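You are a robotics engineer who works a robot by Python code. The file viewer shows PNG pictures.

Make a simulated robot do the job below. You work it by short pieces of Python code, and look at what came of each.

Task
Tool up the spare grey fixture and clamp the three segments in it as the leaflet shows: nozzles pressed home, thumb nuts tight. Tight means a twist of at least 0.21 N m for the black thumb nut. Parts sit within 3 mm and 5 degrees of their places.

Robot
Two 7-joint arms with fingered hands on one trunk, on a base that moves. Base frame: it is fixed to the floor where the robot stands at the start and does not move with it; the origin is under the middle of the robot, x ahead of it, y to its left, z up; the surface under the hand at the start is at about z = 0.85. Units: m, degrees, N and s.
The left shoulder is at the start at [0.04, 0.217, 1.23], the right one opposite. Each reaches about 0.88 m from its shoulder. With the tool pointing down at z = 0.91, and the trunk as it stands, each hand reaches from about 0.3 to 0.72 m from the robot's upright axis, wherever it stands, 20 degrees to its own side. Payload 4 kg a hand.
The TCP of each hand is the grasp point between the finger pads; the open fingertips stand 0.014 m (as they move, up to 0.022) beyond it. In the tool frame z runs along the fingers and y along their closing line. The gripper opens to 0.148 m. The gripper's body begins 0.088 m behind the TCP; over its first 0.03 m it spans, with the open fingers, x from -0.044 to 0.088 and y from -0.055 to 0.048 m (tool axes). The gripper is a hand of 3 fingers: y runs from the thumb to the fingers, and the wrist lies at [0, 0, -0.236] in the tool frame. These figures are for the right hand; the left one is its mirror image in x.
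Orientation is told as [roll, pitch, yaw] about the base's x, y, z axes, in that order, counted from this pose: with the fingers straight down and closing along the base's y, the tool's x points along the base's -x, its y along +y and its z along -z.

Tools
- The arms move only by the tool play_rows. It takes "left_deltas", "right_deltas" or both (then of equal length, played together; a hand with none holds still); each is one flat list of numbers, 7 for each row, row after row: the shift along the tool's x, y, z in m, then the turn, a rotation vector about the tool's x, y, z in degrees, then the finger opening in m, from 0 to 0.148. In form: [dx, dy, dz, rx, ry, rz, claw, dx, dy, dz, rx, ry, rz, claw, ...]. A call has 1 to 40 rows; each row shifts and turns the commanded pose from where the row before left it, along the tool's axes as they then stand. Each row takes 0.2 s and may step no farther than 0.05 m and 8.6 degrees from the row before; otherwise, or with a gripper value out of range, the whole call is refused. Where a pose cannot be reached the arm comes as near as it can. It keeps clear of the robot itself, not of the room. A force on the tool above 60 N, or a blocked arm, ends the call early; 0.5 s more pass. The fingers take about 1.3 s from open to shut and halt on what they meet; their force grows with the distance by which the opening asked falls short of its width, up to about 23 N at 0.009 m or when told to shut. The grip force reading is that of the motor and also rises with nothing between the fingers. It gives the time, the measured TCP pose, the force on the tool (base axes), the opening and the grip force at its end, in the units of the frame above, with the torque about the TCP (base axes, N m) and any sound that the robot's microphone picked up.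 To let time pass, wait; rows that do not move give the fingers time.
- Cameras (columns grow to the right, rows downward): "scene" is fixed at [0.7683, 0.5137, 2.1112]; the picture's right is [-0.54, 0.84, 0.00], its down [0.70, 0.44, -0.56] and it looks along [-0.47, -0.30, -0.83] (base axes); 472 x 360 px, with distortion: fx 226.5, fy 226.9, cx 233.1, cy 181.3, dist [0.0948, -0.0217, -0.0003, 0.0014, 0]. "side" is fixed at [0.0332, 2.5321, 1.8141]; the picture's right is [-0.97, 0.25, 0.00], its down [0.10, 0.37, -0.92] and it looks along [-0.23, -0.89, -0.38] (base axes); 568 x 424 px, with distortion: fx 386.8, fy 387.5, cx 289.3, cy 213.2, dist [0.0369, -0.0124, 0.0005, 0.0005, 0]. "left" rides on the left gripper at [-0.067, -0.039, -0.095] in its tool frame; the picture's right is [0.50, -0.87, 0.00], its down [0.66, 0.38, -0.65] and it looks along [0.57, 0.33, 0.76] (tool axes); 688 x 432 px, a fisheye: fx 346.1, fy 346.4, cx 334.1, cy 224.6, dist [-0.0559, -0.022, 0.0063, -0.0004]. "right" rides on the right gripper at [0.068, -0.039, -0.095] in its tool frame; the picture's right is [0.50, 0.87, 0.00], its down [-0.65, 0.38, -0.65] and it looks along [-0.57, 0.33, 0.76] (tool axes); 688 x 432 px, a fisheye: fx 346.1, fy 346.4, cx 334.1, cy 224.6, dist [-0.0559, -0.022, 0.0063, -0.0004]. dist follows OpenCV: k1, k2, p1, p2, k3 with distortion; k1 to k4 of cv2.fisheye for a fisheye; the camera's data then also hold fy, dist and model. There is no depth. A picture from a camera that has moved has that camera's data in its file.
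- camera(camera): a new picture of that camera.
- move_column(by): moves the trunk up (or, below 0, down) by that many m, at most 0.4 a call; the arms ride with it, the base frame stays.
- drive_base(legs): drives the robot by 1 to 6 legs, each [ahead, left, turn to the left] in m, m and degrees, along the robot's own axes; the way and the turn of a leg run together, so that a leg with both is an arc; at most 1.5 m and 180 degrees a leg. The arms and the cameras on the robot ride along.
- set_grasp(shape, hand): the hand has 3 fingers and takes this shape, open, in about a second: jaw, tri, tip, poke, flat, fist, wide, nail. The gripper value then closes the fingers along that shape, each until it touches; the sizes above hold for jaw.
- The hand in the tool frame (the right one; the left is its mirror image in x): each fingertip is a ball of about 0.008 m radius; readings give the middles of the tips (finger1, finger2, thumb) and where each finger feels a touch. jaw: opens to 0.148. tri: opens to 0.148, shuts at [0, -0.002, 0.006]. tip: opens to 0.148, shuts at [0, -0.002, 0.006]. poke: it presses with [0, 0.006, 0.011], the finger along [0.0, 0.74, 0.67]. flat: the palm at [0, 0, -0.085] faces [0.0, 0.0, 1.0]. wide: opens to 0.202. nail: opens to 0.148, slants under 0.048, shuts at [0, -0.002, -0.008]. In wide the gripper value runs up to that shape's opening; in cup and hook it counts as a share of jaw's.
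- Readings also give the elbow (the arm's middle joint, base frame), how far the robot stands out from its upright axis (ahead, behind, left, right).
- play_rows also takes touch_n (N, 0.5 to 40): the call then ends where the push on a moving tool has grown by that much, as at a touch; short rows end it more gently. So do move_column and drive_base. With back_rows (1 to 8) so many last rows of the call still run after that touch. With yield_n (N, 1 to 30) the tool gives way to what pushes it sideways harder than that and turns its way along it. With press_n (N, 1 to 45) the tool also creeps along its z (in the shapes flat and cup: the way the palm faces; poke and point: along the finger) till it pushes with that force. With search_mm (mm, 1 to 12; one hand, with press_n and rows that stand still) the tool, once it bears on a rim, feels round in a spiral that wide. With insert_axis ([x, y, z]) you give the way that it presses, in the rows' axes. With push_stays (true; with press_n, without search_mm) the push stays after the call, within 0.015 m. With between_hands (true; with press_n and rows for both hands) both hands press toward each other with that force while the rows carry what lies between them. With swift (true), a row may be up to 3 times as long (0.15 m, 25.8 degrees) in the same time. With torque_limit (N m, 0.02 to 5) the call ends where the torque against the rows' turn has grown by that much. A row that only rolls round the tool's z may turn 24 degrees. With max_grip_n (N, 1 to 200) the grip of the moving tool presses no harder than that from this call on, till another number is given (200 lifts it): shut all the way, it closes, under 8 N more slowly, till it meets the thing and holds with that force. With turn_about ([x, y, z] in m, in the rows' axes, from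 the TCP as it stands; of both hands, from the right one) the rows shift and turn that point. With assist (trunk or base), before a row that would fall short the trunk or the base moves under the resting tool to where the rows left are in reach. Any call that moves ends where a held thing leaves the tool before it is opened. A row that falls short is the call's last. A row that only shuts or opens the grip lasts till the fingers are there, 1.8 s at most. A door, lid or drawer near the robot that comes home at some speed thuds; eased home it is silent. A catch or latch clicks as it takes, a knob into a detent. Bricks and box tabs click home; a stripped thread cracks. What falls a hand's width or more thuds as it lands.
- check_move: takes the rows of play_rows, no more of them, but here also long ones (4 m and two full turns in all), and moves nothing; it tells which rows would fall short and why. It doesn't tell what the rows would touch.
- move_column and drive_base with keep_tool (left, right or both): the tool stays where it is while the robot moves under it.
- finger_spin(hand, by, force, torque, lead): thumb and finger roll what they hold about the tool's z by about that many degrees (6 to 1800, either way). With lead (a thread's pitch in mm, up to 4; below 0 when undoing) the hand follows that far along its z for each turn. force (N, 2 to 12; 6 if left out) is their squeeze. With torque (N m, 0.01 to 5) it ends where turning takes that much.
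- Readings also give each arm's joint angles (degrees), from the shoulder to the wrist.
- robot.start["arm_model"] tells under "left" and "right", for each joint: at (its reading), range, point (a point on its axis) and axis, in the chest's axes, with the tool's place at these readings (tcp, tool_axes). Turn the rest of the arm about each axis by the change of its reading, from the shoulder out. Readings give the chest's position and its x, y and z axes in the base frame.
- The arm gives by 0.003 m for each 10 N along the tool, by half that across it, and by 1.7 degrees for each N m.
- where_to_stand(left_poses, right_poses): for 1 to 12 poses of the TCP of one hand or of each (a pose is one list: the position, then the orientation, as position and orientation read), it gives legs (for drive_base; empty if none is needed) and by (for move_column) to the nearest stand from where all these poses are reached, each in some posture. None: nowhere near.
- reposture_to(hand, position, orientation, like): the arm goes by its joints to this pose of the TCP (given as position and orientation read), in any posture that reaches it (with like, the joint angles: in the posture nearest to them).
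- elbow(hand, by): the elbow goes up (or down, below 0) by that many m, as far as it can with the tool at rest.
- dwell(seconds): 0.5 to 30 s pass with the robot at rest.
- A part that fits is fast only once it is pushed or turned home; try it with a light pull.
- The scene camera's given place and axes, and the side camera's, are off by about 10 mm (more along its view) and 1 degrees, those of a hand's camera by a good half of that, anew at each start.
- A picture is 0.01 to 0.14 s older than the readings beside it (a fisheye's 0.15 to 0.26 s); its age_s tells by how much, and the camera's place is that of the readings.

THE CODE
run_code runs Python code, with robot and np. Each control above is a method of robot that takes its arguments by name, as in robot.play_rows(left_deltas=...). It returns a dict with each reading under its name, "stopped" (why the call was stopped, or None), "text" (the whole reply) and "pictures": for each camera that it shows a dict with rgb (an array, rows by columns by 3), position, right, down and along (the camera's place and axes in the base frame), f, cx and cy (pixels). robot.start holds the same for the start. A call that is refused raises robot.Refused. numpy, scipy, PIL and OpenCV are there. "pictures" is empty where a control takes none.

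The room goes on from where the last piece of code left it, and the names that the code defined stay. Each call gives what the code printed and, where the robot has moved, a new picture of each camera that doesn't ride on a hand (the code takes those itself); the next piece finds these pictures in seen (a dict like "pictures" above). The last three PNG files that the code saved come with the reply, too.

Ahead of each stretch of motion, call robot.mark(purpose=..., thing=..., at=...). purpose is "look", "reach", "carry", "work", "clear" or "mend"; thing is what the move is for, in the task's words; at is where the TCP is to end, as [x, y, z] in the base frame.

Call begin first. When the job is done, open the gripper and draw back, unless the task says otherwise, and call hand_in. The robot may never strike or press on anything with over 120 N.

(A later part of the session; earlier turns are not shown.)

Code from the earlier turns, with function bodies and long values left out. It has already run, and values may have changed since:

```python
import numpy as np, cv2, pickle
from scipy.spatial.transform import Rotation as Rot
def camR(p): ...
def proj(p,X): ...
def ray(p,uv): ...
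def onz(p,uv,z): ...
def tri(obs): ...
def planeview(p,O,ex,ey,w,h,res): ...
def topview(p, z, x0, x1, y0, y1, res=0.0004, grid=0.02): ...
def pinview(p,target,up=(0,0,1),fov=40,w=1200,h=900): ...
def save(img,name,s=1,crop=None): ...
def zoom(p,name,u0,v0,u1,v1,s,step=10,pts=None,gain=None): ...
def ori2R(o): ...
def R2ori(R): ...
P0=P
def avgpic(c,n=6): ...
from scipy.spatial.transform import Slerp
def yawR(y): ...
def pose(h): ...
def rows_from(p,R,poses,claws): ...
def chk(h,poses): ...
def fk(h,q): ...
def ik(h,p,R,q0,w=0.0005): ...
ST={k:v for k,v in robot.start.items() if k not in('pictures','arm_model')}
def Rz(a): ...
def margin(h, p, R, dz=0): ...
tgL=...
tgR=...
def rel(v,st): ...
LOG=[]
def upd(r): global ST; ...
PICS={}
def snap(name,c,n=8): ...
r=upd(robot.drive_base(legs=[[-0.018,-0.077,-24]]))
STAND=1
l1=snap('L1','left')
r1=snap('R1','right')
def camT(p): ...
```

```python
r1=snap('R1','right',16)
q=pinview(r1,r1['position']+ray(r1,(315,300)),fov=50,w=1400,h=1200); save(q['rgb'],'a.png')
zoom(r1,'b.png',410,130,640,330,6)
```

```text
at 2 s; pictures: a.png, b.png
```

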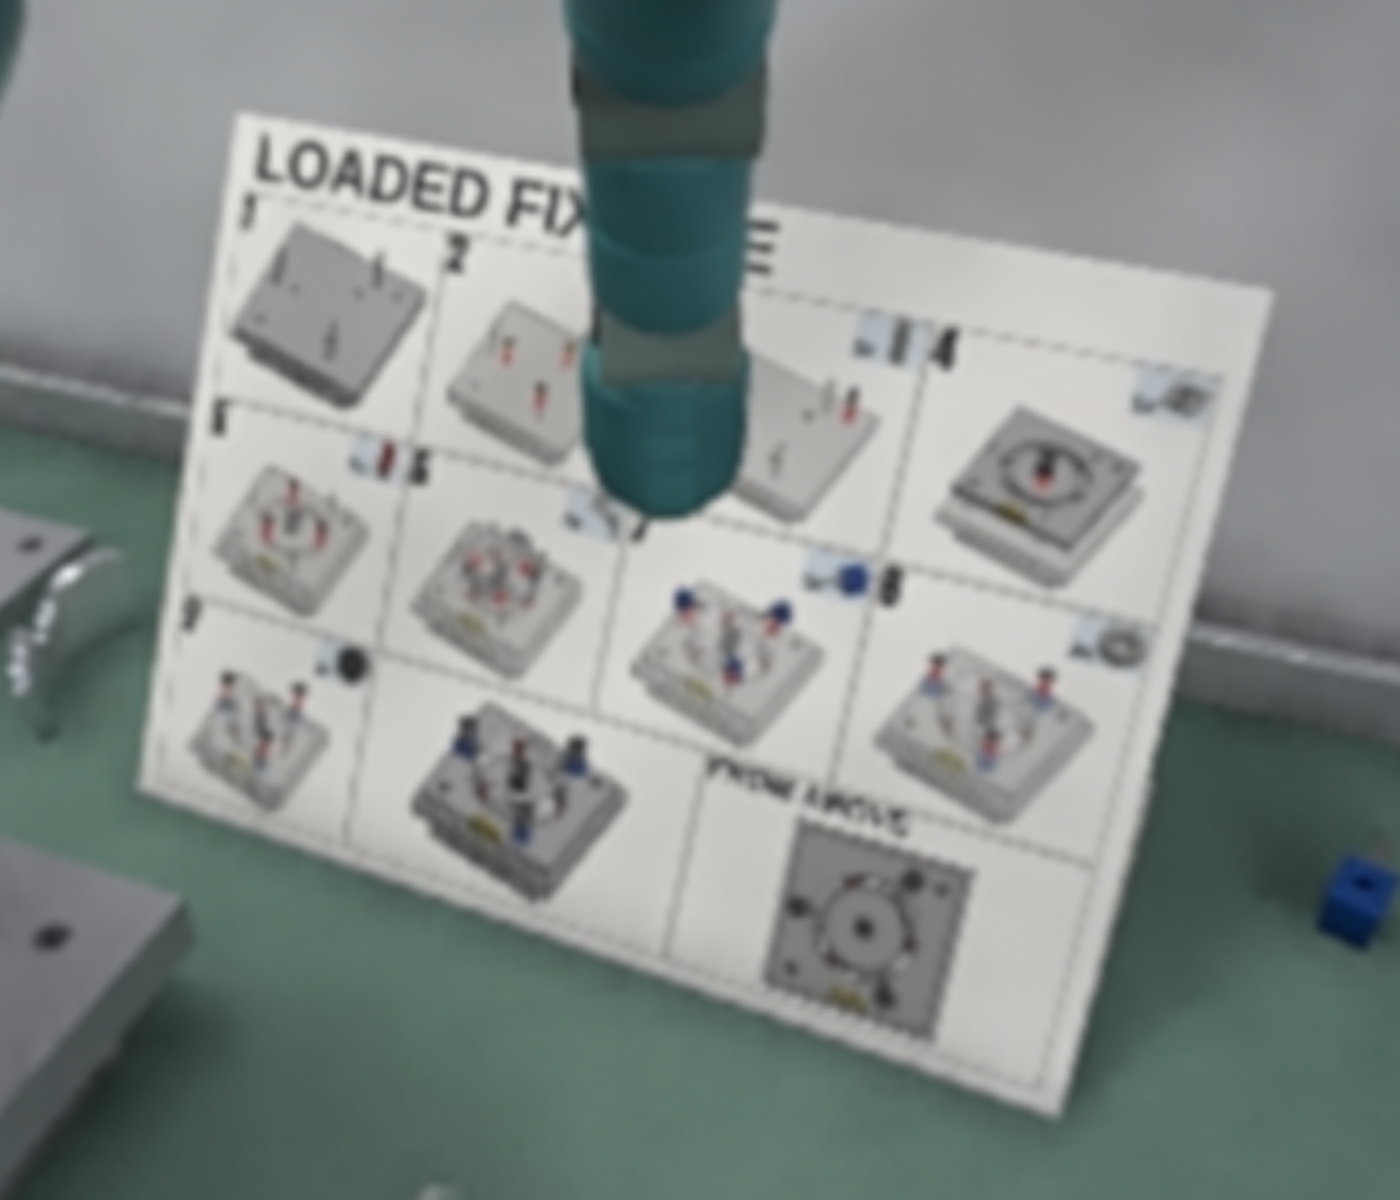

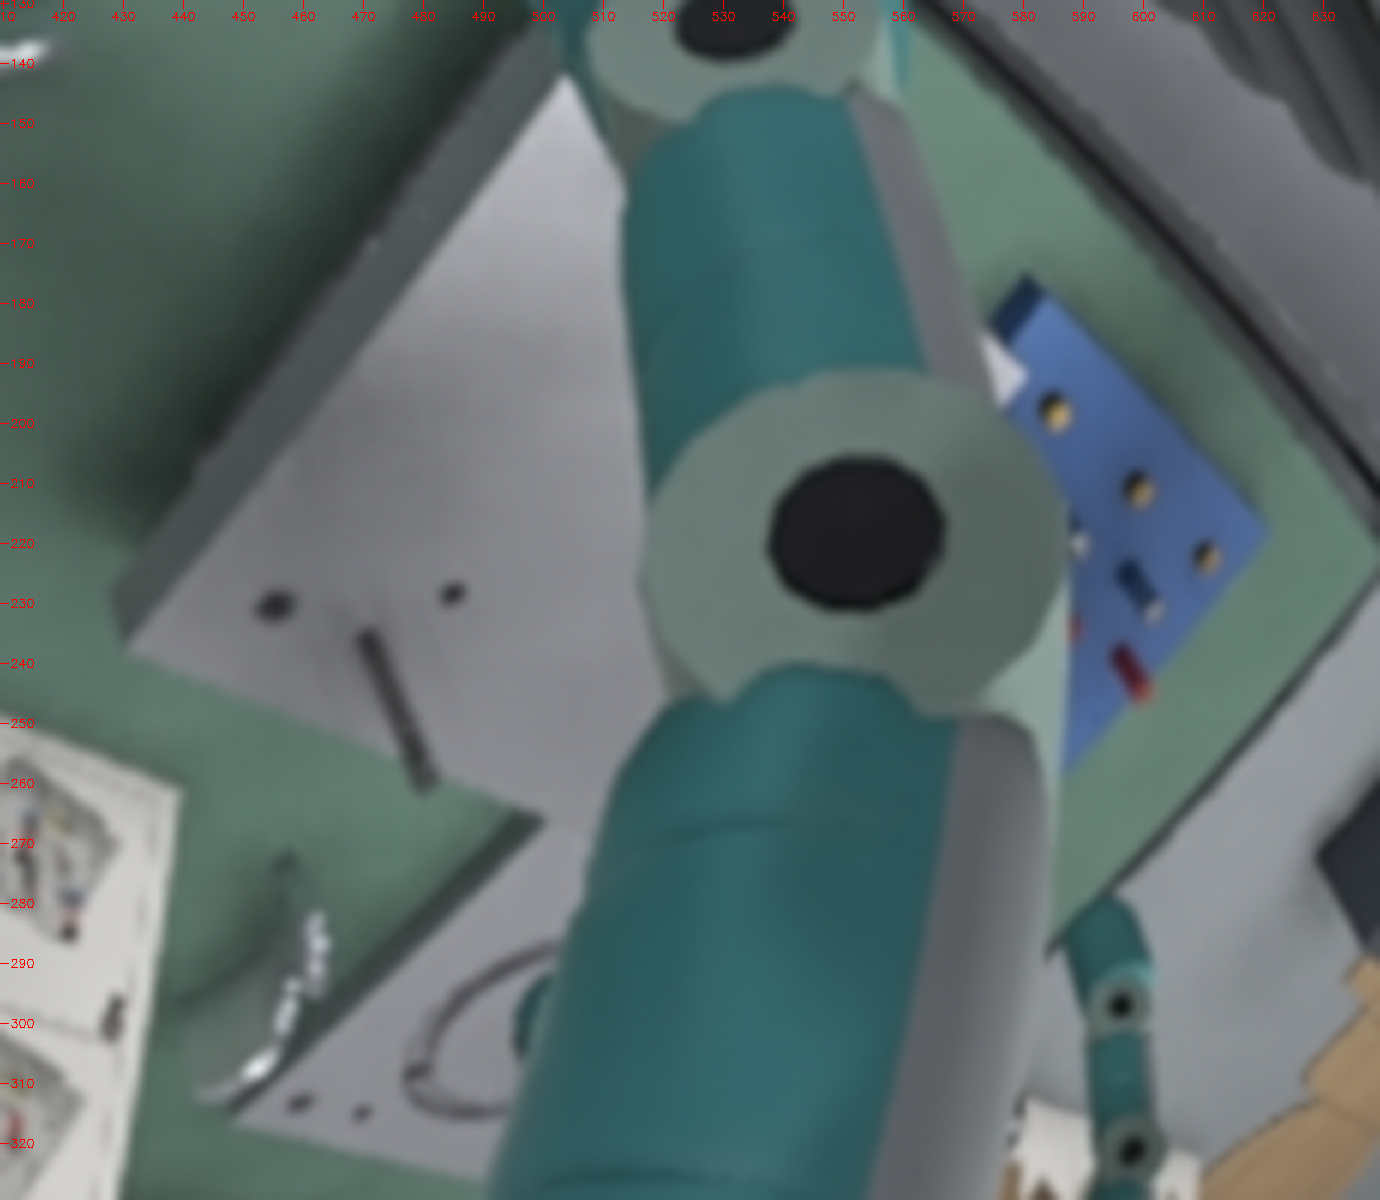

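```python
lib3=r'''
from scipy.sparse import lil_matrix
def nomMount(h):
    s=1 if h=='right' else -1
    a=np.array([-0.5665*s,0.3271,0.7563]); a/=np.linalg.norm(a)
    r=np.array([0.5,0.8660254*s,0.]); r-=a*(r@a); r/=np.linalg.norm(r); d=np.cross(a,r)
    return np.array([0.0675*s,-0.039,-0.095]),np.array([r,d,a]).T
def toolmeas(p):
    h=p['cam']; t,M=nomMount(h)
    R1=camR(p).T@M.T; T1=p['position']-R1@t
    R2=ori2R(p['st'][h+'_orientation']); T2=np.array(p['st'][h+'_position'])
    return (T1+T2)/2,Rot.from_matrix([R1,R2]).mean().as_matrix()
def rv(v): return Rot.from_rotvec(v).as_matrix()
def mount(h,m=None):
    if m is None: m=MNT[h]
    t,M=nomMount(h); return t+m[:3],rv(m[3:])@M
def mkcam(p,T,R,m=None):
    t,M=mount(p['cam'],m); q=dict(p); C=R@M
    q['position']=T+R@t; q['right'],q['down'],q['along']=C.T; q['T']=T; q['R']=R
    return q
def toolcam(p): return mkcam(p,np.zeros(3),np.eye(3))
def fproj(p,Cp,C,X):
    c=(X-Cp)@C; d=p['dist']
    r=np.hypot(c[:,0],c[:,1]); th=np.arctan2(r,c[:,2])
    s=th*(1+d[0]*th**2+d[1]*th**4+d[2]*th**6+d[3]*th**8)/np.maximum(r,1e-12)
    return np.stack([p['f']*c[:,0]*s+p['cx'],p['fy']*c[:,1]*s+p['cy']],-1)
def standpose(T,R,s):
    Q=rv([0,0,s[2]]); return Q@T+[s[0],s[1],0],Q@R
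def BA(verbose=True,sp=0.0007,sr=0.12,ref=1):
    global PT,MNT,DP,SO,CAM
    pics=[k for k in OBS if OBS[k]]
    names=sorted({n for k in pics for n in OBS[k]})
    meas={k:toolmeas(PICS[k]) for k in pics}
    stands=sorted({PICS[k]['stand'] for k in pics}-{ref})
    for n in names:
        if n not in PT:
            o=[(mkcam(PICS[k],*meas[k]),OBS[k][n][:2]) for k in pics if n in OBS[k]]
            PT[n]=tri(o)[0] if len(o)>1 else onz(o[0][0],o[0][1],0.88)
    grp=sorted({ZG[n] for n in names if n in ZG})
    ix={}; x=[]
    def add(k,v): ix[k]=slice(len(x),len(x)+len(v)); x.extend(v)
    for h in('left','right'): add(h,MNT[h])
    for s in stands: add(('s',s),SO.get(s,np.zeros(3)))
    for k in pics: add(('p',k),DP.get(k,np.zeros(6)))
    for n in names: add(n,PT[n])
    for g in grp: add(('g',g),[np.mean([PT[n][2] for n in names if ZG.get(n)==g])])
    x=np.array(x,float)
    blocks=[]
    def pp(x,k):
        T,R=meas[k]; d=x[ix[('p',k)]]; T=T+d[:3]; R=rv(d[3:])@R
        s=PICS[k]['stand']
        if s!=ref: T,R=standpose(T,R,x[ix[('s',s)]])
        return T,R
    for k in pics:
        ns=list(OBS[k]); o=np.array([list(OBS[k][n])+([0.4] if len(OBS[k][n])==2 else []) for n in ns]); p=PICS[k]; h=p['cam']
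        def f(x,k=k,ns=ns,o=o,p=p,h=h):
            T,R=pp(x,k); t,M=mount(h,x[ix[h]])
            return ((fproj(p,T+R@t,R@M,np.array([x[ix[n]] for n in ns]))-o[:,:2])/o[:,2:3]).ravel()
        blocks.append((k,f,[h,('p',k)]+ns+([('s',p['stand'])] if p['stand']!=ref else []),True))
        blocks.append(('pp',lambda x,k=k: x[ix[('p',k)]]/np.r_[[sp]*3,[np.radians(sr)]*3],[('p',k)],False))
    for h in('left','right'):
        blocks.append(('m',lambda x,h=h: x[ix[h]]/np.r_[[0.005]*3,[np.radians(0.8)]*3],[h],False))
        if TOBS[h]:
            o=np.array(TOBS[h]); p=PICS['L0' if h=='left' else 'R0']
            def f(x,h=h,o=o,p=p):
                t,M=mount(h,x[ix[h]]); return ((fproj(p,t,M,o[:,:3])-o[:,3:5])/o[:,5:6]).ravel()
            blocks.append(('tool'+h,f,[h],False))
    for s in stands: blocks.append(('s',lambda x,s=s:x[ix[('s',s)]]/[0.004,0.004,0.005],[('s',s)],False))
    for n in names:
        if n in ZG: blocks.append(('z',lambda x,n=n:(x[ix[n]][2:]-x[ix[('g',ZG[n])]])/0.0001,[n,('g',ZG[n])],False))
        blocks.append(('w',lambda x,n=n,P=PT[n].copy():(x[ix[n]]-P)/0.05,[n],False))
        if n in PPRI: blocks.append(('pri',lambda x,n=n:(x[ix[n]]-PPRI[n][0])/PPRI[n][1],[n],False))
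    for a,b in VERT:
        if a in ix and b in ix: blocks.append(('v',lambda x,a=a,b=b:(x[ix[a]][:2]-x[ix[b]][:2])/0.0001,[a,b],False))
    for it in range(12):
        H=np.zeros((len(x),len(x))); g=np.zeros(len(x)); cost=0
        for nm,f,deps,rob in blocks:
            r=f(x); cols=np.concatenate([np.arange(len(x))[ix[d]] for d in deps]); J=np.zeros((len(r),len(cols)))
            for j,c in enumerate(cols):
                y=x.copy(); y[c]+=1e-6; J[:,j]=(f(y)-r)/1e-6
            w=1/np.sqrt(1+(r/2.5)**2) if rob else np.ones(len(r))
            H[np.ix_(cols,cols)]+=J.T@(J*w[:,None]); g[cols]+=J.T@(r*w); cost+=(r*r*w).sum()
        dx=-np.linalg.solve(H,g); x+=dx
        if np.abs(dx).max()<2e-6: break
    sd=np.sqrt(np.diag(np.linalg.inv(H)))
    for h in('left','right'): MNT[h]=x[ix[h]].copy()
    for s in stands: SO[s]=x[ix[('s',s)]].copy()
    for k in pics: DP[k]=x[ix[('p',k)]].copy(); CAM[k]=mkcam(PICS[k],*pp(x,k))
    for n in names: PT[n]=x[ix[n]].copy(); SD[n]=sd[ix[n]]
    if verbose:
        print('cost',round(cost,1),'it',it)
        for h in('left','right'): print(h,'mount mm',(MNT[h][:3]*1000).round(1),'deg',np.degrees(MNT[h][3:]).round(2),'sd',(sd[ix[h]][:3]*1000).round(1),np.degrees(sd[ix[h]][3:]).round(2))
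        for s in stands: print('stand',s,(SO[s]*[1000,1000,57.3]).round(2))
        for nm,f,deps,rob in blocks:
            if rob:
                r=f(x).reshape(-1,2); bad=[(n,e.round(1).tolist()) for n,e in zip(OBS[nm],r) if np.abs(e).max()>3]
                if verbose>1 or bad or nm in pics[-4:]: print(nm,'rms',np.sqrt((r**2).mean()).round(2),'d',(DP[nm][:3]*1000).round(1),np.degrees(DP[nm][3:]).round(2),bad)
            elif nm.startswith('tool'): print(nm,f(x).round(1))
def show(*pre):
    for n in sorted(PT):
        if not pre or n.startswith(pre): print(n,PT[n].round(4),(SD[n]*1000).round(1) if n in SD else '')
'''
open('lib3.py','w').write(lib3); exec(lib3)
PT={};SD={};DP={};SO={};CAM={};PPRI={};VERT=[];MNT={'left':np.zeros(6),'right':np.zeros(6)}
OBS={}
OBS['L0']=dict(wA=(271.3,33.3),wB=(317.8,58.5),wC=(310,88.8),N1=(223,42.5),N2=(247.7,78.5),N3=(308.7,18.8),rA=(217.3,124),rB=(283,109),rC=(356.3,95.5),
 h1=(490.7,58),h2=(555,20.4),h3=(554,101),s1=(488.3,75),s3=(586,144,.8),s2=(595,13.5,.8),d1=(474.2,126.2),cFL=(447,154,.7),cFR=(592.5,143,.7),
 nzA=(236.6,159.8),nzB=(297.3,147.7),nzC=(362.7,137.4),DA=(256.2,139.6),DB=(324.5,126.6),pg1=(192,28.6),pg2=(260,6.3),pg3=(272.5,55),pg4=(346.4,41),pg5=(206,74),tBL=(160.5,18,.7),tFL=(218,181.5,.7),tFR=(397.3,151.8,.7))
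OBS['R0']=dict(wA=(472.2,223.2),wB=(481.3,198),wC=(499.5,193.7),N1=(481.3,244,.7),N2=(499.3,227,.7),N3=(460.8,216,.7),rB=(513.3,207.2,.7),rC=(498.3,178.3,.7),
 h1=(443.8,136.7),h2=(377.3,110.8),h3=(439.7,67.8),s1=(467,173.6),s2=(358,133,.7),s3=(464.8,59),d2=(336,96.3),cBR=(299.5,94.5,.7),cBL=(401,201.7,.7),tBL=(468.5,271,.7),
 pg4=(467,191.7),pg3=(484.7,218.8),pd2=(319.2,258.7),ps2=(331.8,267.3),ps3=(394.7,230),ps1=(398.7,282.8),pd1=(428,263.7),pFR=(388.5,203.3,.7),pFL=(441.7,264.5,.7),pBL=(365.2,305,.7),pBR=(303.3,258.2,.7),
 lTL=(212,333,1),lBL=(308.5,163.5,.7))
OBS['L1']=dict(h2=(288.3,54.6),h1=(252.7,139.3),h3=(348.2,130.6),d1=(283.9,196.5),s2=(274.2,36.4),s1=(219.5,184),s3=(379.2,171.3,.7),cFL=(281,225.3,.7),cFR=(442,136.7,.7),cBL=(155.2,97.8,.7),
 wB=(170.5,190.1),wC=(180.9,210.2),rC=(202.6,207.6),rB=(171,232),DB=(199.7,233.7),DA=(171.5,254.3),nzC=(234.5,226.2),nzB=(202,247.5),nzA=(175,265),pg4=(175.2,172.5),
 pd2=(70.3,14.5),ps2=(59.9,33.5),ps3=(110.8,95.4),ps1=(50.4,121.3),pd1=(78.1,148.3),pFR=(144,79.2,.7),pFL=(81.2,165.2,.7),pBL=(22.2,91,.7),tFL=(177,279.5,.7),tFR=(267.5,223.7,.7))
OBS['R1']=dict(d2=(455.2,230.4),h2=(484.8,228.3),s2=(480.3,260,.7),cBR=(430,238.3,.7),cFL=(581,192,.7),nzC=(585.7,199,.7),nzB=(599.6,211.7,.7),nzA=(610.6,222.6,.7),DA=(601.4,231.3,.7),rA=(599.7,245,.7),pd2=(459.5,313.3),ps2=(469.7,315),
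 lBL=(439.5,261.5,.7),lTL=(414,404,1),lBR=(244.3,182,.7),tFL=(621,218,.7))
ZG={}
for g,ns in dict(fix='h1 h2 h3 d1 d2 cFL cFR cBL cBR',stud='s1 s2 s3',w='wA wB wC',N='N1 N2 N3',r='rA rB rC',nz='nzA nzB nzC',D='DA DB',pg='pg1 pg2 pg3 pg4 pg5',t='tBL tFL tFR tBR',p='pd1 pd2 ps1 ps2 ps3 pFR pFL pBL pBR',l='lBL lBR').items():
    for n in ns.split(): ZG[n]=g
tl=np.array(robot.start['left_fingertips']); tr=np.array(robot.start['right_fingertips'])
TOBS={'left':[list(tl[i]-[0,0,.002])+list(uv)+[3] for i,uv in enumerate([(146,134),(342,337),(539,135)])],
      'right':[list(tr[i]-[0,0,.002])+list(uv)+[3] for i,uv in enumerate([(520,116),(322,336),(117,125)])]}
BA(); show()
```

```text
cost 162.2 it 4
left mount mm [-9.1 -0.8 -2.2] deg [-0.07  0.36 -0.3 ] sd [0.9 1.  1.1] [0.16 0.22 0.23]
right mount mm [2.6 7.1 0.8] deg [ 0.1   0.93 -0.02] sd [1.  1.  1.1] [0.15 0.21 0.21]
stand 0 [ 0.05  0.89 -0.11]
L0 rms 0.25 d [ 0.  -0.4  0.1] [-0.06 -0.01  0.06] []
R0 rms 0.38 d [-0.   0.4 -0.3] [-0.01  0.08 -0.06] []
L1 rms 0.33 d [-0.  -0.3  0.5] [ 0.07  0.01 -0.04] []
R1 rms 0.37 d [-0.1  0.1 -0. ] [-0.02 -0.07  0.08] []
toolleft [ 0.4  0.6 -1.2 -1.6 -1.3  0.3]
toolright [ 0.4  0.5 -0.7 -0.1 -1.1 -0.4]
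DA [0.4204 0.1046 0.8964] [2.1 2.5 2.2]
DB [0.3942 0.0301 0.8964] [1.9 2.2 2.2]
N1 [0.5362 0.0702 0.8887] [2.2 2.6 2.5]
N2 [0.4853 0.0721 0.8887] [2.1 2.5 2.5]
N3 [ 0.5071 -0.0177  0.8887] [1.9 2.2 2.5]
cBL [ 0.519  -0.1515  0.9244] [1.8 1.9 1.7]
cBR [ 0.4467 -0.357   0.9244] [1.6 1.4 1.7]
cFL [ 0.314  -0.0782  0.9244] [1.7 1.8 1.7]
cFR [ 0.2413 -0.2838  0.9244] [1.7 1.4 1.7]
d1 [ 0.3333 -0.1187  0.9244] [1.6 1.6 1.7]
d2 [ 0.4268 -0.3165  0.9244] [1.4 1.3 1.7]
h1 [ 0.3994 -0.1636  0.9243] [1.4 1.6 1.7]
h2 [ 0.4175 -0.2614  0.9243] [1.3 1.3 1.7]
h3 [ 0.3238 -0.228   0.9244] [1.4 1.3 1.7]
lBL [ 0.5625 -0.2872  0.8634] [3.5 2.3 4.9]
lBR [ 0.4048 -0.6699  0.8634] [3.8 2.3 4.9]
lTL [ 0.6888 -0.3445  1.1223] [8.4 2.7 4.6]
nzA [0.4057 0.1518 0.8779] [2.3 2.7 2.2]
nzB [0.3791 0.0771 0.8779] [2.1 2.3 2.2]
nzC [0.3527 0.0028 0.8779] [1.9 2.  2.2]
pBL [ 0.8031 -0.0257  0.8806] [4.5 3.9 3.5]
pBR [ 0.7383 -0.2069  0.8806] [3.9 2.9 3.5]
pFL [0.6231 0.0414 0.8806] [3.  4.  3.5]
pFR [ 0.5561 -0.1412  0.8806] [2.3 2.5 3.5]
pd1 [0.6351 0.0135 0.8806] [2.9 3.7 3.5]
pd2 [ 0.7244 -0.1801  0.8806] [3.5 2.6 3.5]
pg1 [0.5737 0.0922 0.8802] [2.3 2.7 2.2]
pg2 [0.5473 0.0174 0.8802] [2.1 2.4 2.2]
pg3 [0.4916 0.037  0.8801] [2.  2.3 2.2]
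pg4 [ 0.4652 -0.0373  0.8802] [1.8 2.  2.2]
pg5 [0.5179 0.1118 0.8802] [2.3 2.7 2.2]
ps1 [ 0.7086 -0.0044  0.8806] [3.4 3.7 3.5]
ps2 [ 0.7333 -0.1479  0.8806] [3.6 2.8 3.5]
ps3 [ 0.5975 -0.098   0.8806] [2.5 2.8 3.5]
rA [0.462  0.132  0.8948] [2.3 2.7 2.1]
rB [0.4351 0.0578 0.8948] [2.  2.3 2.1]
rC [ 0.4088 -0.0175  0.8948] [1.8 2.  2.1]
s1 [ 0.4093 -0.1365  0.9822] [1.4 1.6 1.5]
s2 [ 0.4362 -0.2833  0.9823] [1.2 1.3 1.5]
s3 [ 0.2958 -0.2334  0.9822] [1.3 1.3 1.5]
tBL [0.6146 0.1186 0.8722] [2.7 3.  2.5]
tFL [0.391  0.199  0.8722] [2.6 3.2 2.5]
tFR [ 0.3123 -0.025   0.8722] [2.1 2.1 2.5]
wA [0.5135 0.0253 0.8763] [2.  2.3 2.2]
wB [ 0.4619 -0.0009  0.8763] [1.9 2.1 2.2]
wC [0.4352 0.0249 0.8763] [2.  2.2 2.2]
at 2 s; pictures: none, as the robot has not moved
```

```python
BLl,BRl,TLl=PT['lBL'],PT['lBR'],PT['lTL']
ex=(BRl-BLl); W=np.linalg.norm(ex); ex/=W; eu=TLl-BLl; eu-=ex*(eu@ex); Hh=np.linalg.norm(eu); eu/=Hh; nn=np.cross(ex,eu); print(W,Hh,ex,eu,nn)
Cl=BLl+ex*W/2+eu*Hh*0.45
def lookpose(h,cpos,target,up=(0,0,1),below=0):
    # camera at cpos, picture centre at target; picture's down is world up
    a=np.array(target)-cpos; a/=np.linalg.norm(a)
    r=np.cross(np.array(up,float),a); r/=np.linalg.norm(r); d=np.cross(a,r)
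    C=np.array([r,d,a]).T; t,M=mount(h); R=C@M.T
    return np.array(cpos)-R@t,R
cp=Cl+nn*0.26+eu*0.02
TR_,RR_=lookpose('right',cp,Cl+eu*0.045)
print(TR_,R2ori(RR_))
cam=mkcam(r1,TR_,RR_)
pts=np.array([BLl+ex*W*i/4+eu*Hh*j for i in range(5) for j in (0,0.3,0.6,0.88)])
zoom(r1,'a.png',0,0,688,432,2,50,proj(cam,pts))
tips=TR_+tr@RR_.T; print('tip clearance',(tips-Cl)@nn)
qr=np.array(ST['right_joint angles'])
for q0 in ([80,50,-75,100,-110,120,-90],[110,60,-110,100,-110,120,-90],[60,60,-40,100,-100,110,0]):
    q,e=ik('right',TR_,RR_,np.array(q0,float)); print(q.round(),e)
print(chk('right',[(TR_,RR_)]))
```

```text
0.41385152171450423 0.2936898603202112 [-3.80950144e-01 -9.24595581e-01  3.00213793e-07] [ 0.43657254 -0.17987551  0.88150395] [-0.81503461  0.33580919  0.47217664]
[ 0.43800586 -0.46841449  1.07180921] [ 14.17611817 -23.59974445 -55.47630142]
tip clearance [0.15732454 0.08774343 0.15743481]
[ 132.   20. -147.  106. -102.   42. -172.] 0.03820997209643136
[ 132.   20. -147.  106. -102.   42. -172.] 0.03820997209627936
[  78.   33.  -62.  104. -164.  124.  134.] 1.1910809345545133e-06
every row is in reach
right fingertips at the last pose, as now bent (base frame): [[0.433, -0.389, 1.048], [0.507, -0.496, 1.105], [0.379, -0.52, 1.049]]
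at 2 s; pictures: scene, side, a.png
```

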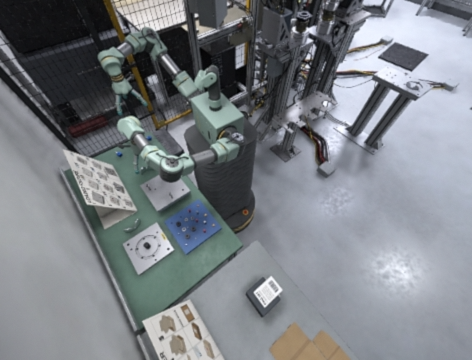

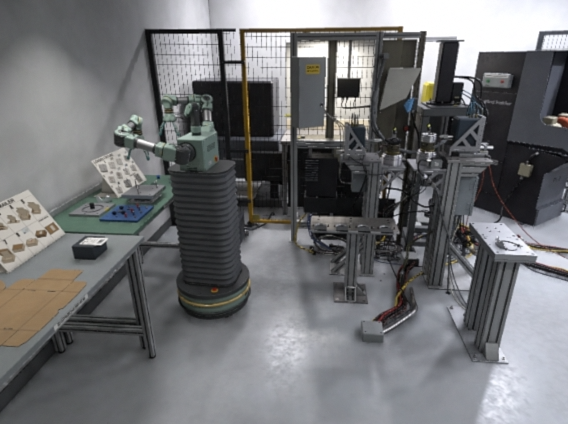

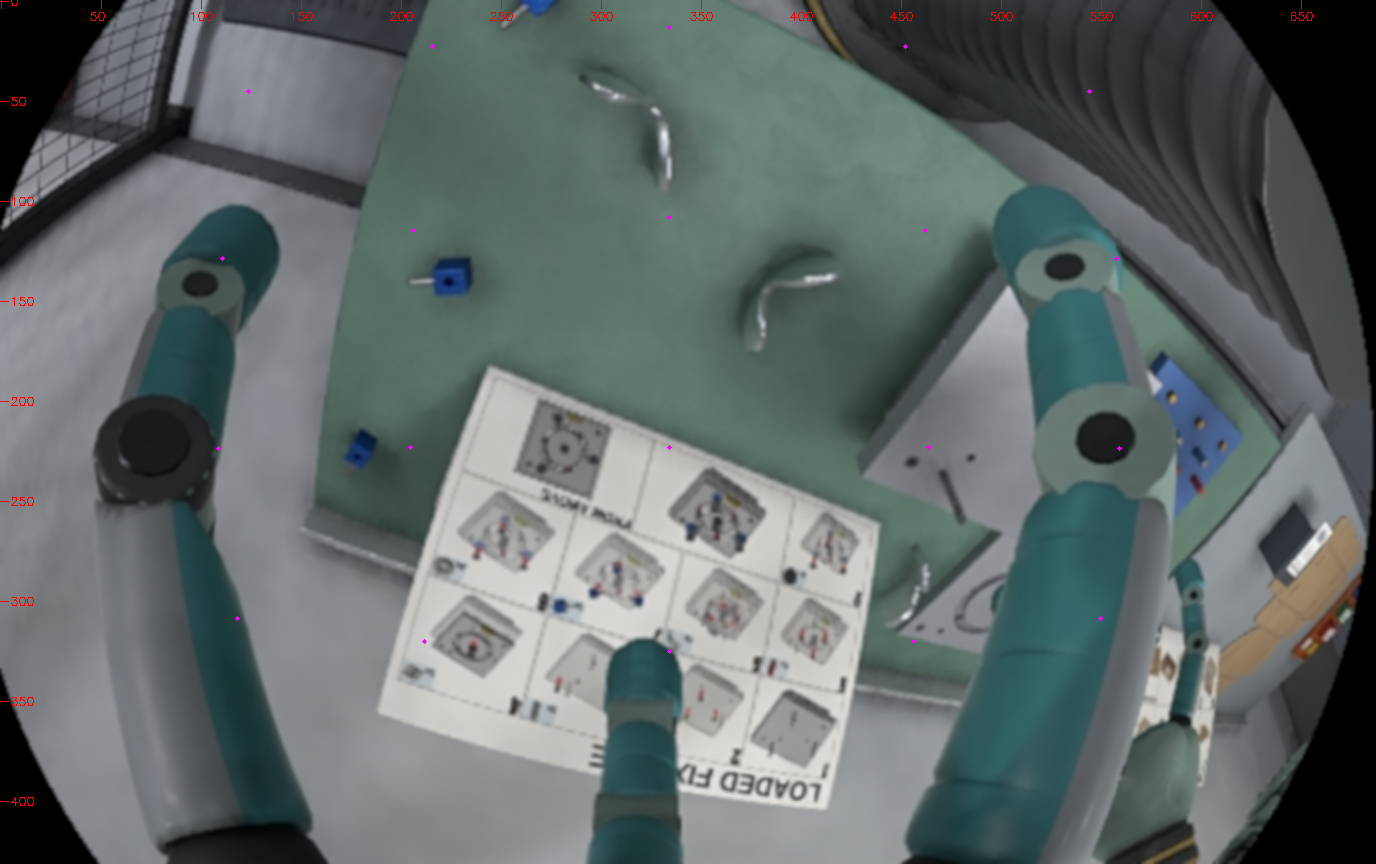

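```python
lib4=r'''
def bez(pts,rad):
    # polyline with rounded corners -> dense list of (segment parameter, position)
    pts=[np.array(p,float) for p in pts]; n=len(pts); out=[]
    cut=[0]*n
    for i in range(1,n-1):
        r=rad[i-1] if hasattr(rad,'__len__') else rad
        cut[i]=min(r,0.5*np.linalg.norm(pts[i]-pts[i-1]) if i>1 else 0.9*np.linalg.norm(pts[i]-pts[i-1]),0.5*np.linalg.norm(pts[i+1]-pts[i]) if i<n-2 else 0.9*np.linalg.norm(pts[i+1]-pts[i]))
    for i in range(n-1):
        L=max(np.linalg.norm(pts[i+1]-pts[i]),1e-9); a=cut[i]/L; b=1-cut[i+1]/L
        for t in np.linspace(a,b,60): out.append((i+t,pts[i]+t*(pts[i+1]-pts[i])))
        if i<n-2:
            L2=max(np.linalg.norm(pts[i+2]-pts[i+1]),1e-9); c=cut[i+1]/L2
            A=pts[i]+b*(pts[i+1]-pts[i]); B=pts[i+1]; C=B+c*(pts[i+2]-B)
            for t in np.linspace(0,1,40)[1:-1]: out.append((i+b+t*(1-b+c),(1-t)**2*A+2*t*(1-t)*B+t*t*C))
    return np.array([o[0] for o in out]),np.array([o[1] for o in out])
def plan(h,wps,v=0.04,w=7.5,rad=0.03,n=None,start=None):
    # wps: (pos, R or None, claw or None)
    p0,R0_=start or CMD[h]; Ps=[p0]; Rs=[R0_]; Cs=[CLAW[h]]
    for p,R,c in wps:
        Ps.append(np.array(p,float)); Rs.append(Rs[-1] if R is None else R); Cs.append(Cs[-1] if c is None else c)
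    u,X=bez(Ps,rad); u=np.clip(u,0,len(Ps)-1)
    sl=Slerp(np.arange(len(Ps)),Rot.from_matrix(np.array(Rs))); Q=sl(u); c=np.interp(u,np.arange(len(Ps)),Cs)
    ds=np.maximum.reduce([np.linalg.norm(np.diff(X,axis=0),axis=1)/v,np.degrees((Q[:-1].inv()*Q[1:]).magnitude())/w,np.abs(np.diff(c))/0.022])+1e-9
    s=np.r_[0,np.cumsum(ds)]; need=int(np.ceil(s[-1]+1.0)) if s[-1]>1 else (2 if s[-1]>0.3 else 1)
    n=max(n or 0,need)
    k=np.arange(n); wt=np.minimum(1,np.minimum(k+1,n-k)/2.0); t=np.cumsum(wt)/wt.sum()*s[-1]
    ui=np.interp(t,s,u); Xi=np.stack([np.interp(t,s,X[:,j]) for j in range(3)],1); Qi=sl(ui).as_matrix(); ci=np.interp(t,s,c)
    return [(Xi[i],Qi[i]) for i in range(n)],list(ci)
def brief(r,hs):
    s='t %.1f stopped: %s'%(r['time_s'],r['stopped'])
    for h in hs:
        s+='\n %s pos %s ori %s F %s Tq %s w %s grip %s q %s'%(h,r[h+'_position'],r[h+'_orientation'],r[h+'_wrist_force'],r[h+'_ft_torque'],r[h+'_gripper_width'],r[h+'_gripper_force'],r[h+'_joint angles'])
        s+='\n   cmd %s %s tips %s'%(CMD[h][0].round(4),R2ori(CMD[h][1]).round(1),r[h+'_fingertips'])
    known=('time_s','left_position','left_orientation','left_wrist_force','left_ft_torque','left_gripper','left_shape','left_fingertips','left_joint','left_elbow','right_position','right_orientation','right_wrist_force','right_ft_torque','right_gripper','right_shape','right_fingertips','right_joint','right_elbow','trunk travel','robot x','stands out','chest ')
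    for l in r['text'].split('\n'):
        if not l.startswith(known): s+='\n  > '+l
    print(s)
def play(paths,check=True,quiet=False,sync=None,**kw):
    # paths: {hand:(poses,claws)}
    a={}
    n=max(len(v[0]) for v in paths.values())
    for h,(ps_,cs) in paths.items():
        ps_=list(ps_)+[ps_[-1]]*(n-len(ps_)); cs=list(cs)+[cs[-1]]*(n-len(cs))
        a[h+'_deltas']=rows_from(*CMD[h],ps_,cs)
    if check:
        t=robot.check_move(**a)['text']
        if not t.startswith('every row'): raise RuntimeError(t)
    r=upd(robot.play_rows(**a,**kw))
    for h,(ps_,cs) in paths.items():
        CLAW[h]=cs[-1]
        if sync or (sync is None and (r['stopped'] or 'press_n' in kw or 'yield_n' in kw)): CMD[h]=pose(h)
        else: CMD[h]=(np.array(ps_[-1][0]),ps_[-1][1])
    if not quiet: brief(r,list(paths))
    return r
def go(h,wps,v=0.04,w=7.5,rad=0.03,hold=0,**kw):
    ps_,cs=plan(h,wps,v,w,rad)
    return play({h:(ps_+[ps_[-1]]*hold,cs+[cs[-1]]*hold)},**kw)
def go2(wl,wr,v=0.04,**kw):
    n=max(len(plan('left',wl,v)[0]),len(plan('right',wr,v)[0]))
    return play({'left':plan('left',wl,v,n=n),'right':plan('right',wr,v,n=n)},**kw)
def stay(h,n,claw=None,**kw):
    return play({h:([CMD[h]]*n,[CLAW[h] if claw is None else claw]*n)},check=False,**kw)
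def V(*a): return np.array(a,float)
def up(z): return np.array([0,0,z])
'''
open('lib4.py','w').write(lib4); exec(lib4)
CMD={'left':(CAM['L1']['T'],CAM['L1']['R']),'right':(CAM['R1']['T'],CAM['R1']['R'])}
CLAW={'left':0.148,'right':0.148}
robot.mark(purpose='reach',thing='nozzle',at=[0.353,0.003,0.885])
r=upd(robot.set_grasp(shape='nail',hand='left')); brief(r,['left'])
TR_,RR_=lookpose('right',cp,Cl+eu*0.05)
YL=-19.5
robot.mark(purpose='look',thing='leaflet',at=TR_.round(3).tolist())
r=go2([(V(0.375,-0.12,1.12),yawR(YL),0.12),(V(0.365,-0.01,1.0),yawR(YL),0.08)],[(TR_,RR_,None)])
l2=snap('L2','left'); r2=snap('R2','right',16)
save(l2['rgb'],'a.png',2)
save(r2['rgb'][::-1,::-1],'b.png',2.4)
```

```text
t 3.4 stopped: None
 left pos [0.3717, -0.2749, 1.1433] ori [0.1, 0.2, -24.4] F [-0.5, 0.6, -1.3] Tq [-0.01, 0.01, 0.03] w 0.1479 grip 0.0 q [105.1, 10.2, -82.3, 92.1, -117.7, 123.6, -48.8]
   cmd [ 0.3721 -0.2748  1.1441] [  0.    0.2 -24.4] tips [[-0.0701, 0.0409, 0.0054], [0.0713, 0.0415, 0.0058], [-0.0003, -0.082, 0.0061]]
t 6.6 stopped: None
 left pos [0.3649, -0.0096, 0.9994] ori [0.0, -0.1, -19.5] F [-0.1, 0.3, -0.2] Tq [-0.02, 0.01, -0.01] w 0.0795 grip 0.0 q [87.1, 54.1, -84.4, 139.3, -126.9, 114.4, -37.7]
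   cmd [ 0.365 -0.01   1.   ] [  0.    0.  -19.5] tips [[-0.0406, 0.0226, 0.0055], [0.0409, 0.0239, 0.006], [-0.0001, -0.048, 0.006]]
 right pos [0.4383, -0.4687, 1.0744] ori [14.8, -24.4, -55.7] F [-0.2, 0.1, -0.1] Tq [0.04, 0.02, -0.01] w 0.148 grip 0.0 q [-62.9, 146.5, 60.8, 105.7, -120.0, 71.8, 173.4]
   cmd [ 0.4388 -0.4688  1.0739] [ 14.8 -24.5 -55.7] tips [[0.0715, 0.0411, 0.0057], [-0.0713, 0.0417, 0.0054], [0.0003, -0.0821, 0.0065]]
  > left joints allow a turn about the tool's z of: [140.0, -240.0]
  > right joints allow a turn about the tool's z of: [0.0, -340.0]
at 7 s; pictures: scene, side, a.png, b.png
```

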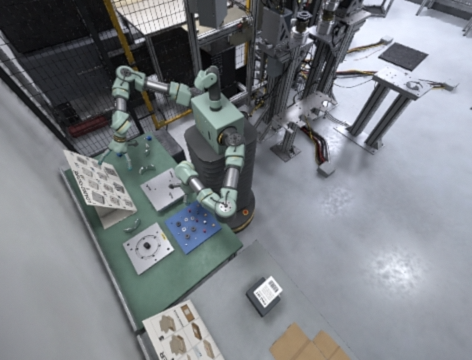

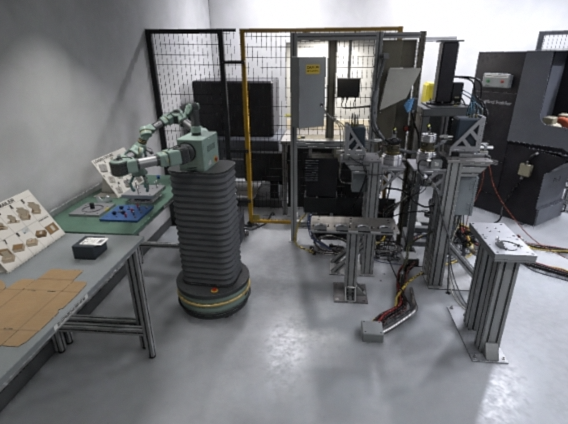

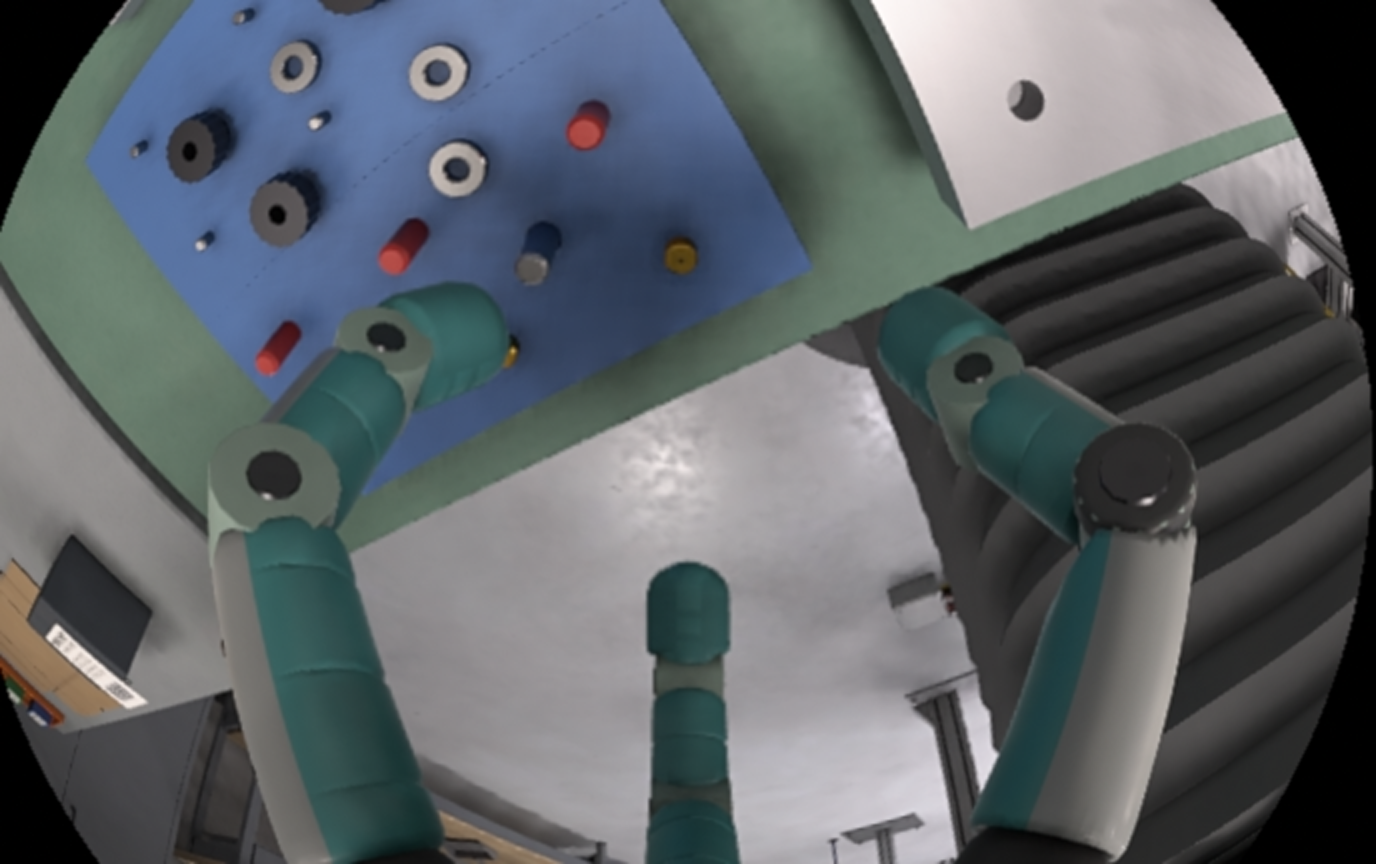

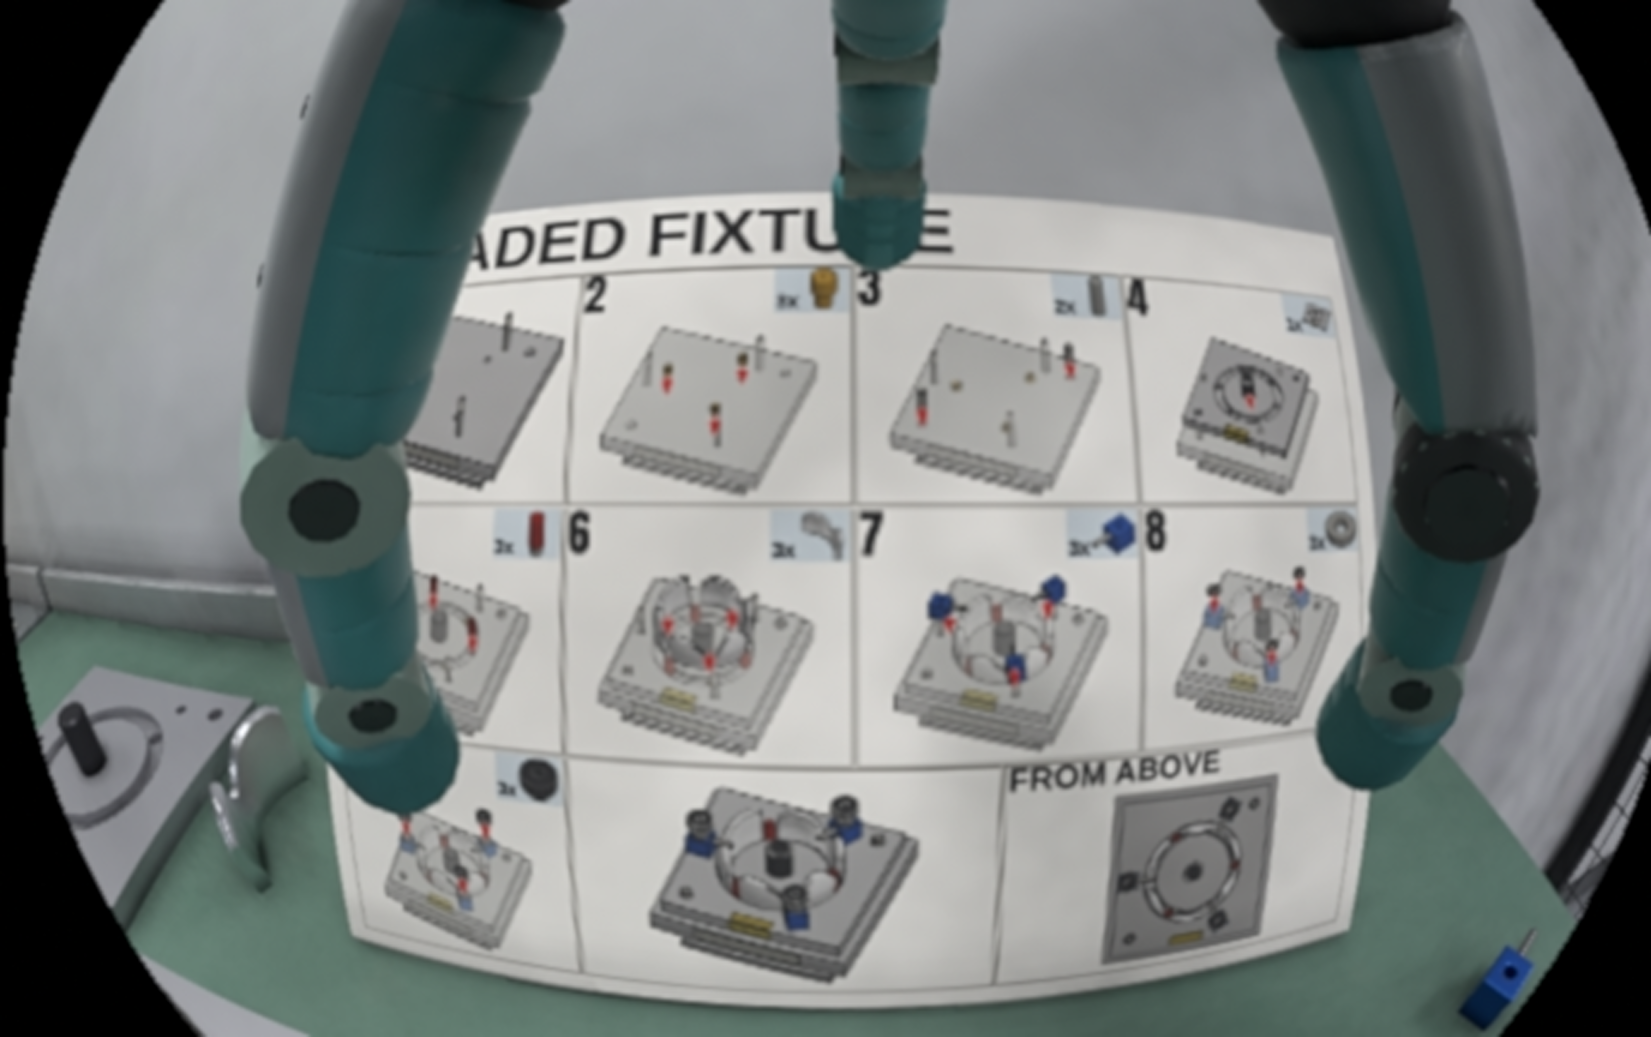

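```python
r2=snap('R2','right',30)
c=mkcam(r2,*toolmeas(r2))
def sharp(im,s=1.0,a=1.2):
    b=cv2.GaussianBlur(im.astype(np.float32),(0,0),s); return np.clip(im+a*(im-b),0,255).astype(np.uint8)
c['rgb']=sharp(c['rgb'])
res=0.0002
im=planeview(c,BLl+ex*0.1+eu*0.1,ex,-eu,1550,550,res); save(im,'a.png')
im=planeview(c,BLl+ex*0.09+eu*0.265,ex,-eu,1300,1000,0.00018); save(im,'b.png')
zoom(l2,'c.png',190,10,380,190,7)
```

```text
at 7 s; pictures: a.png, b.png, c.png
```

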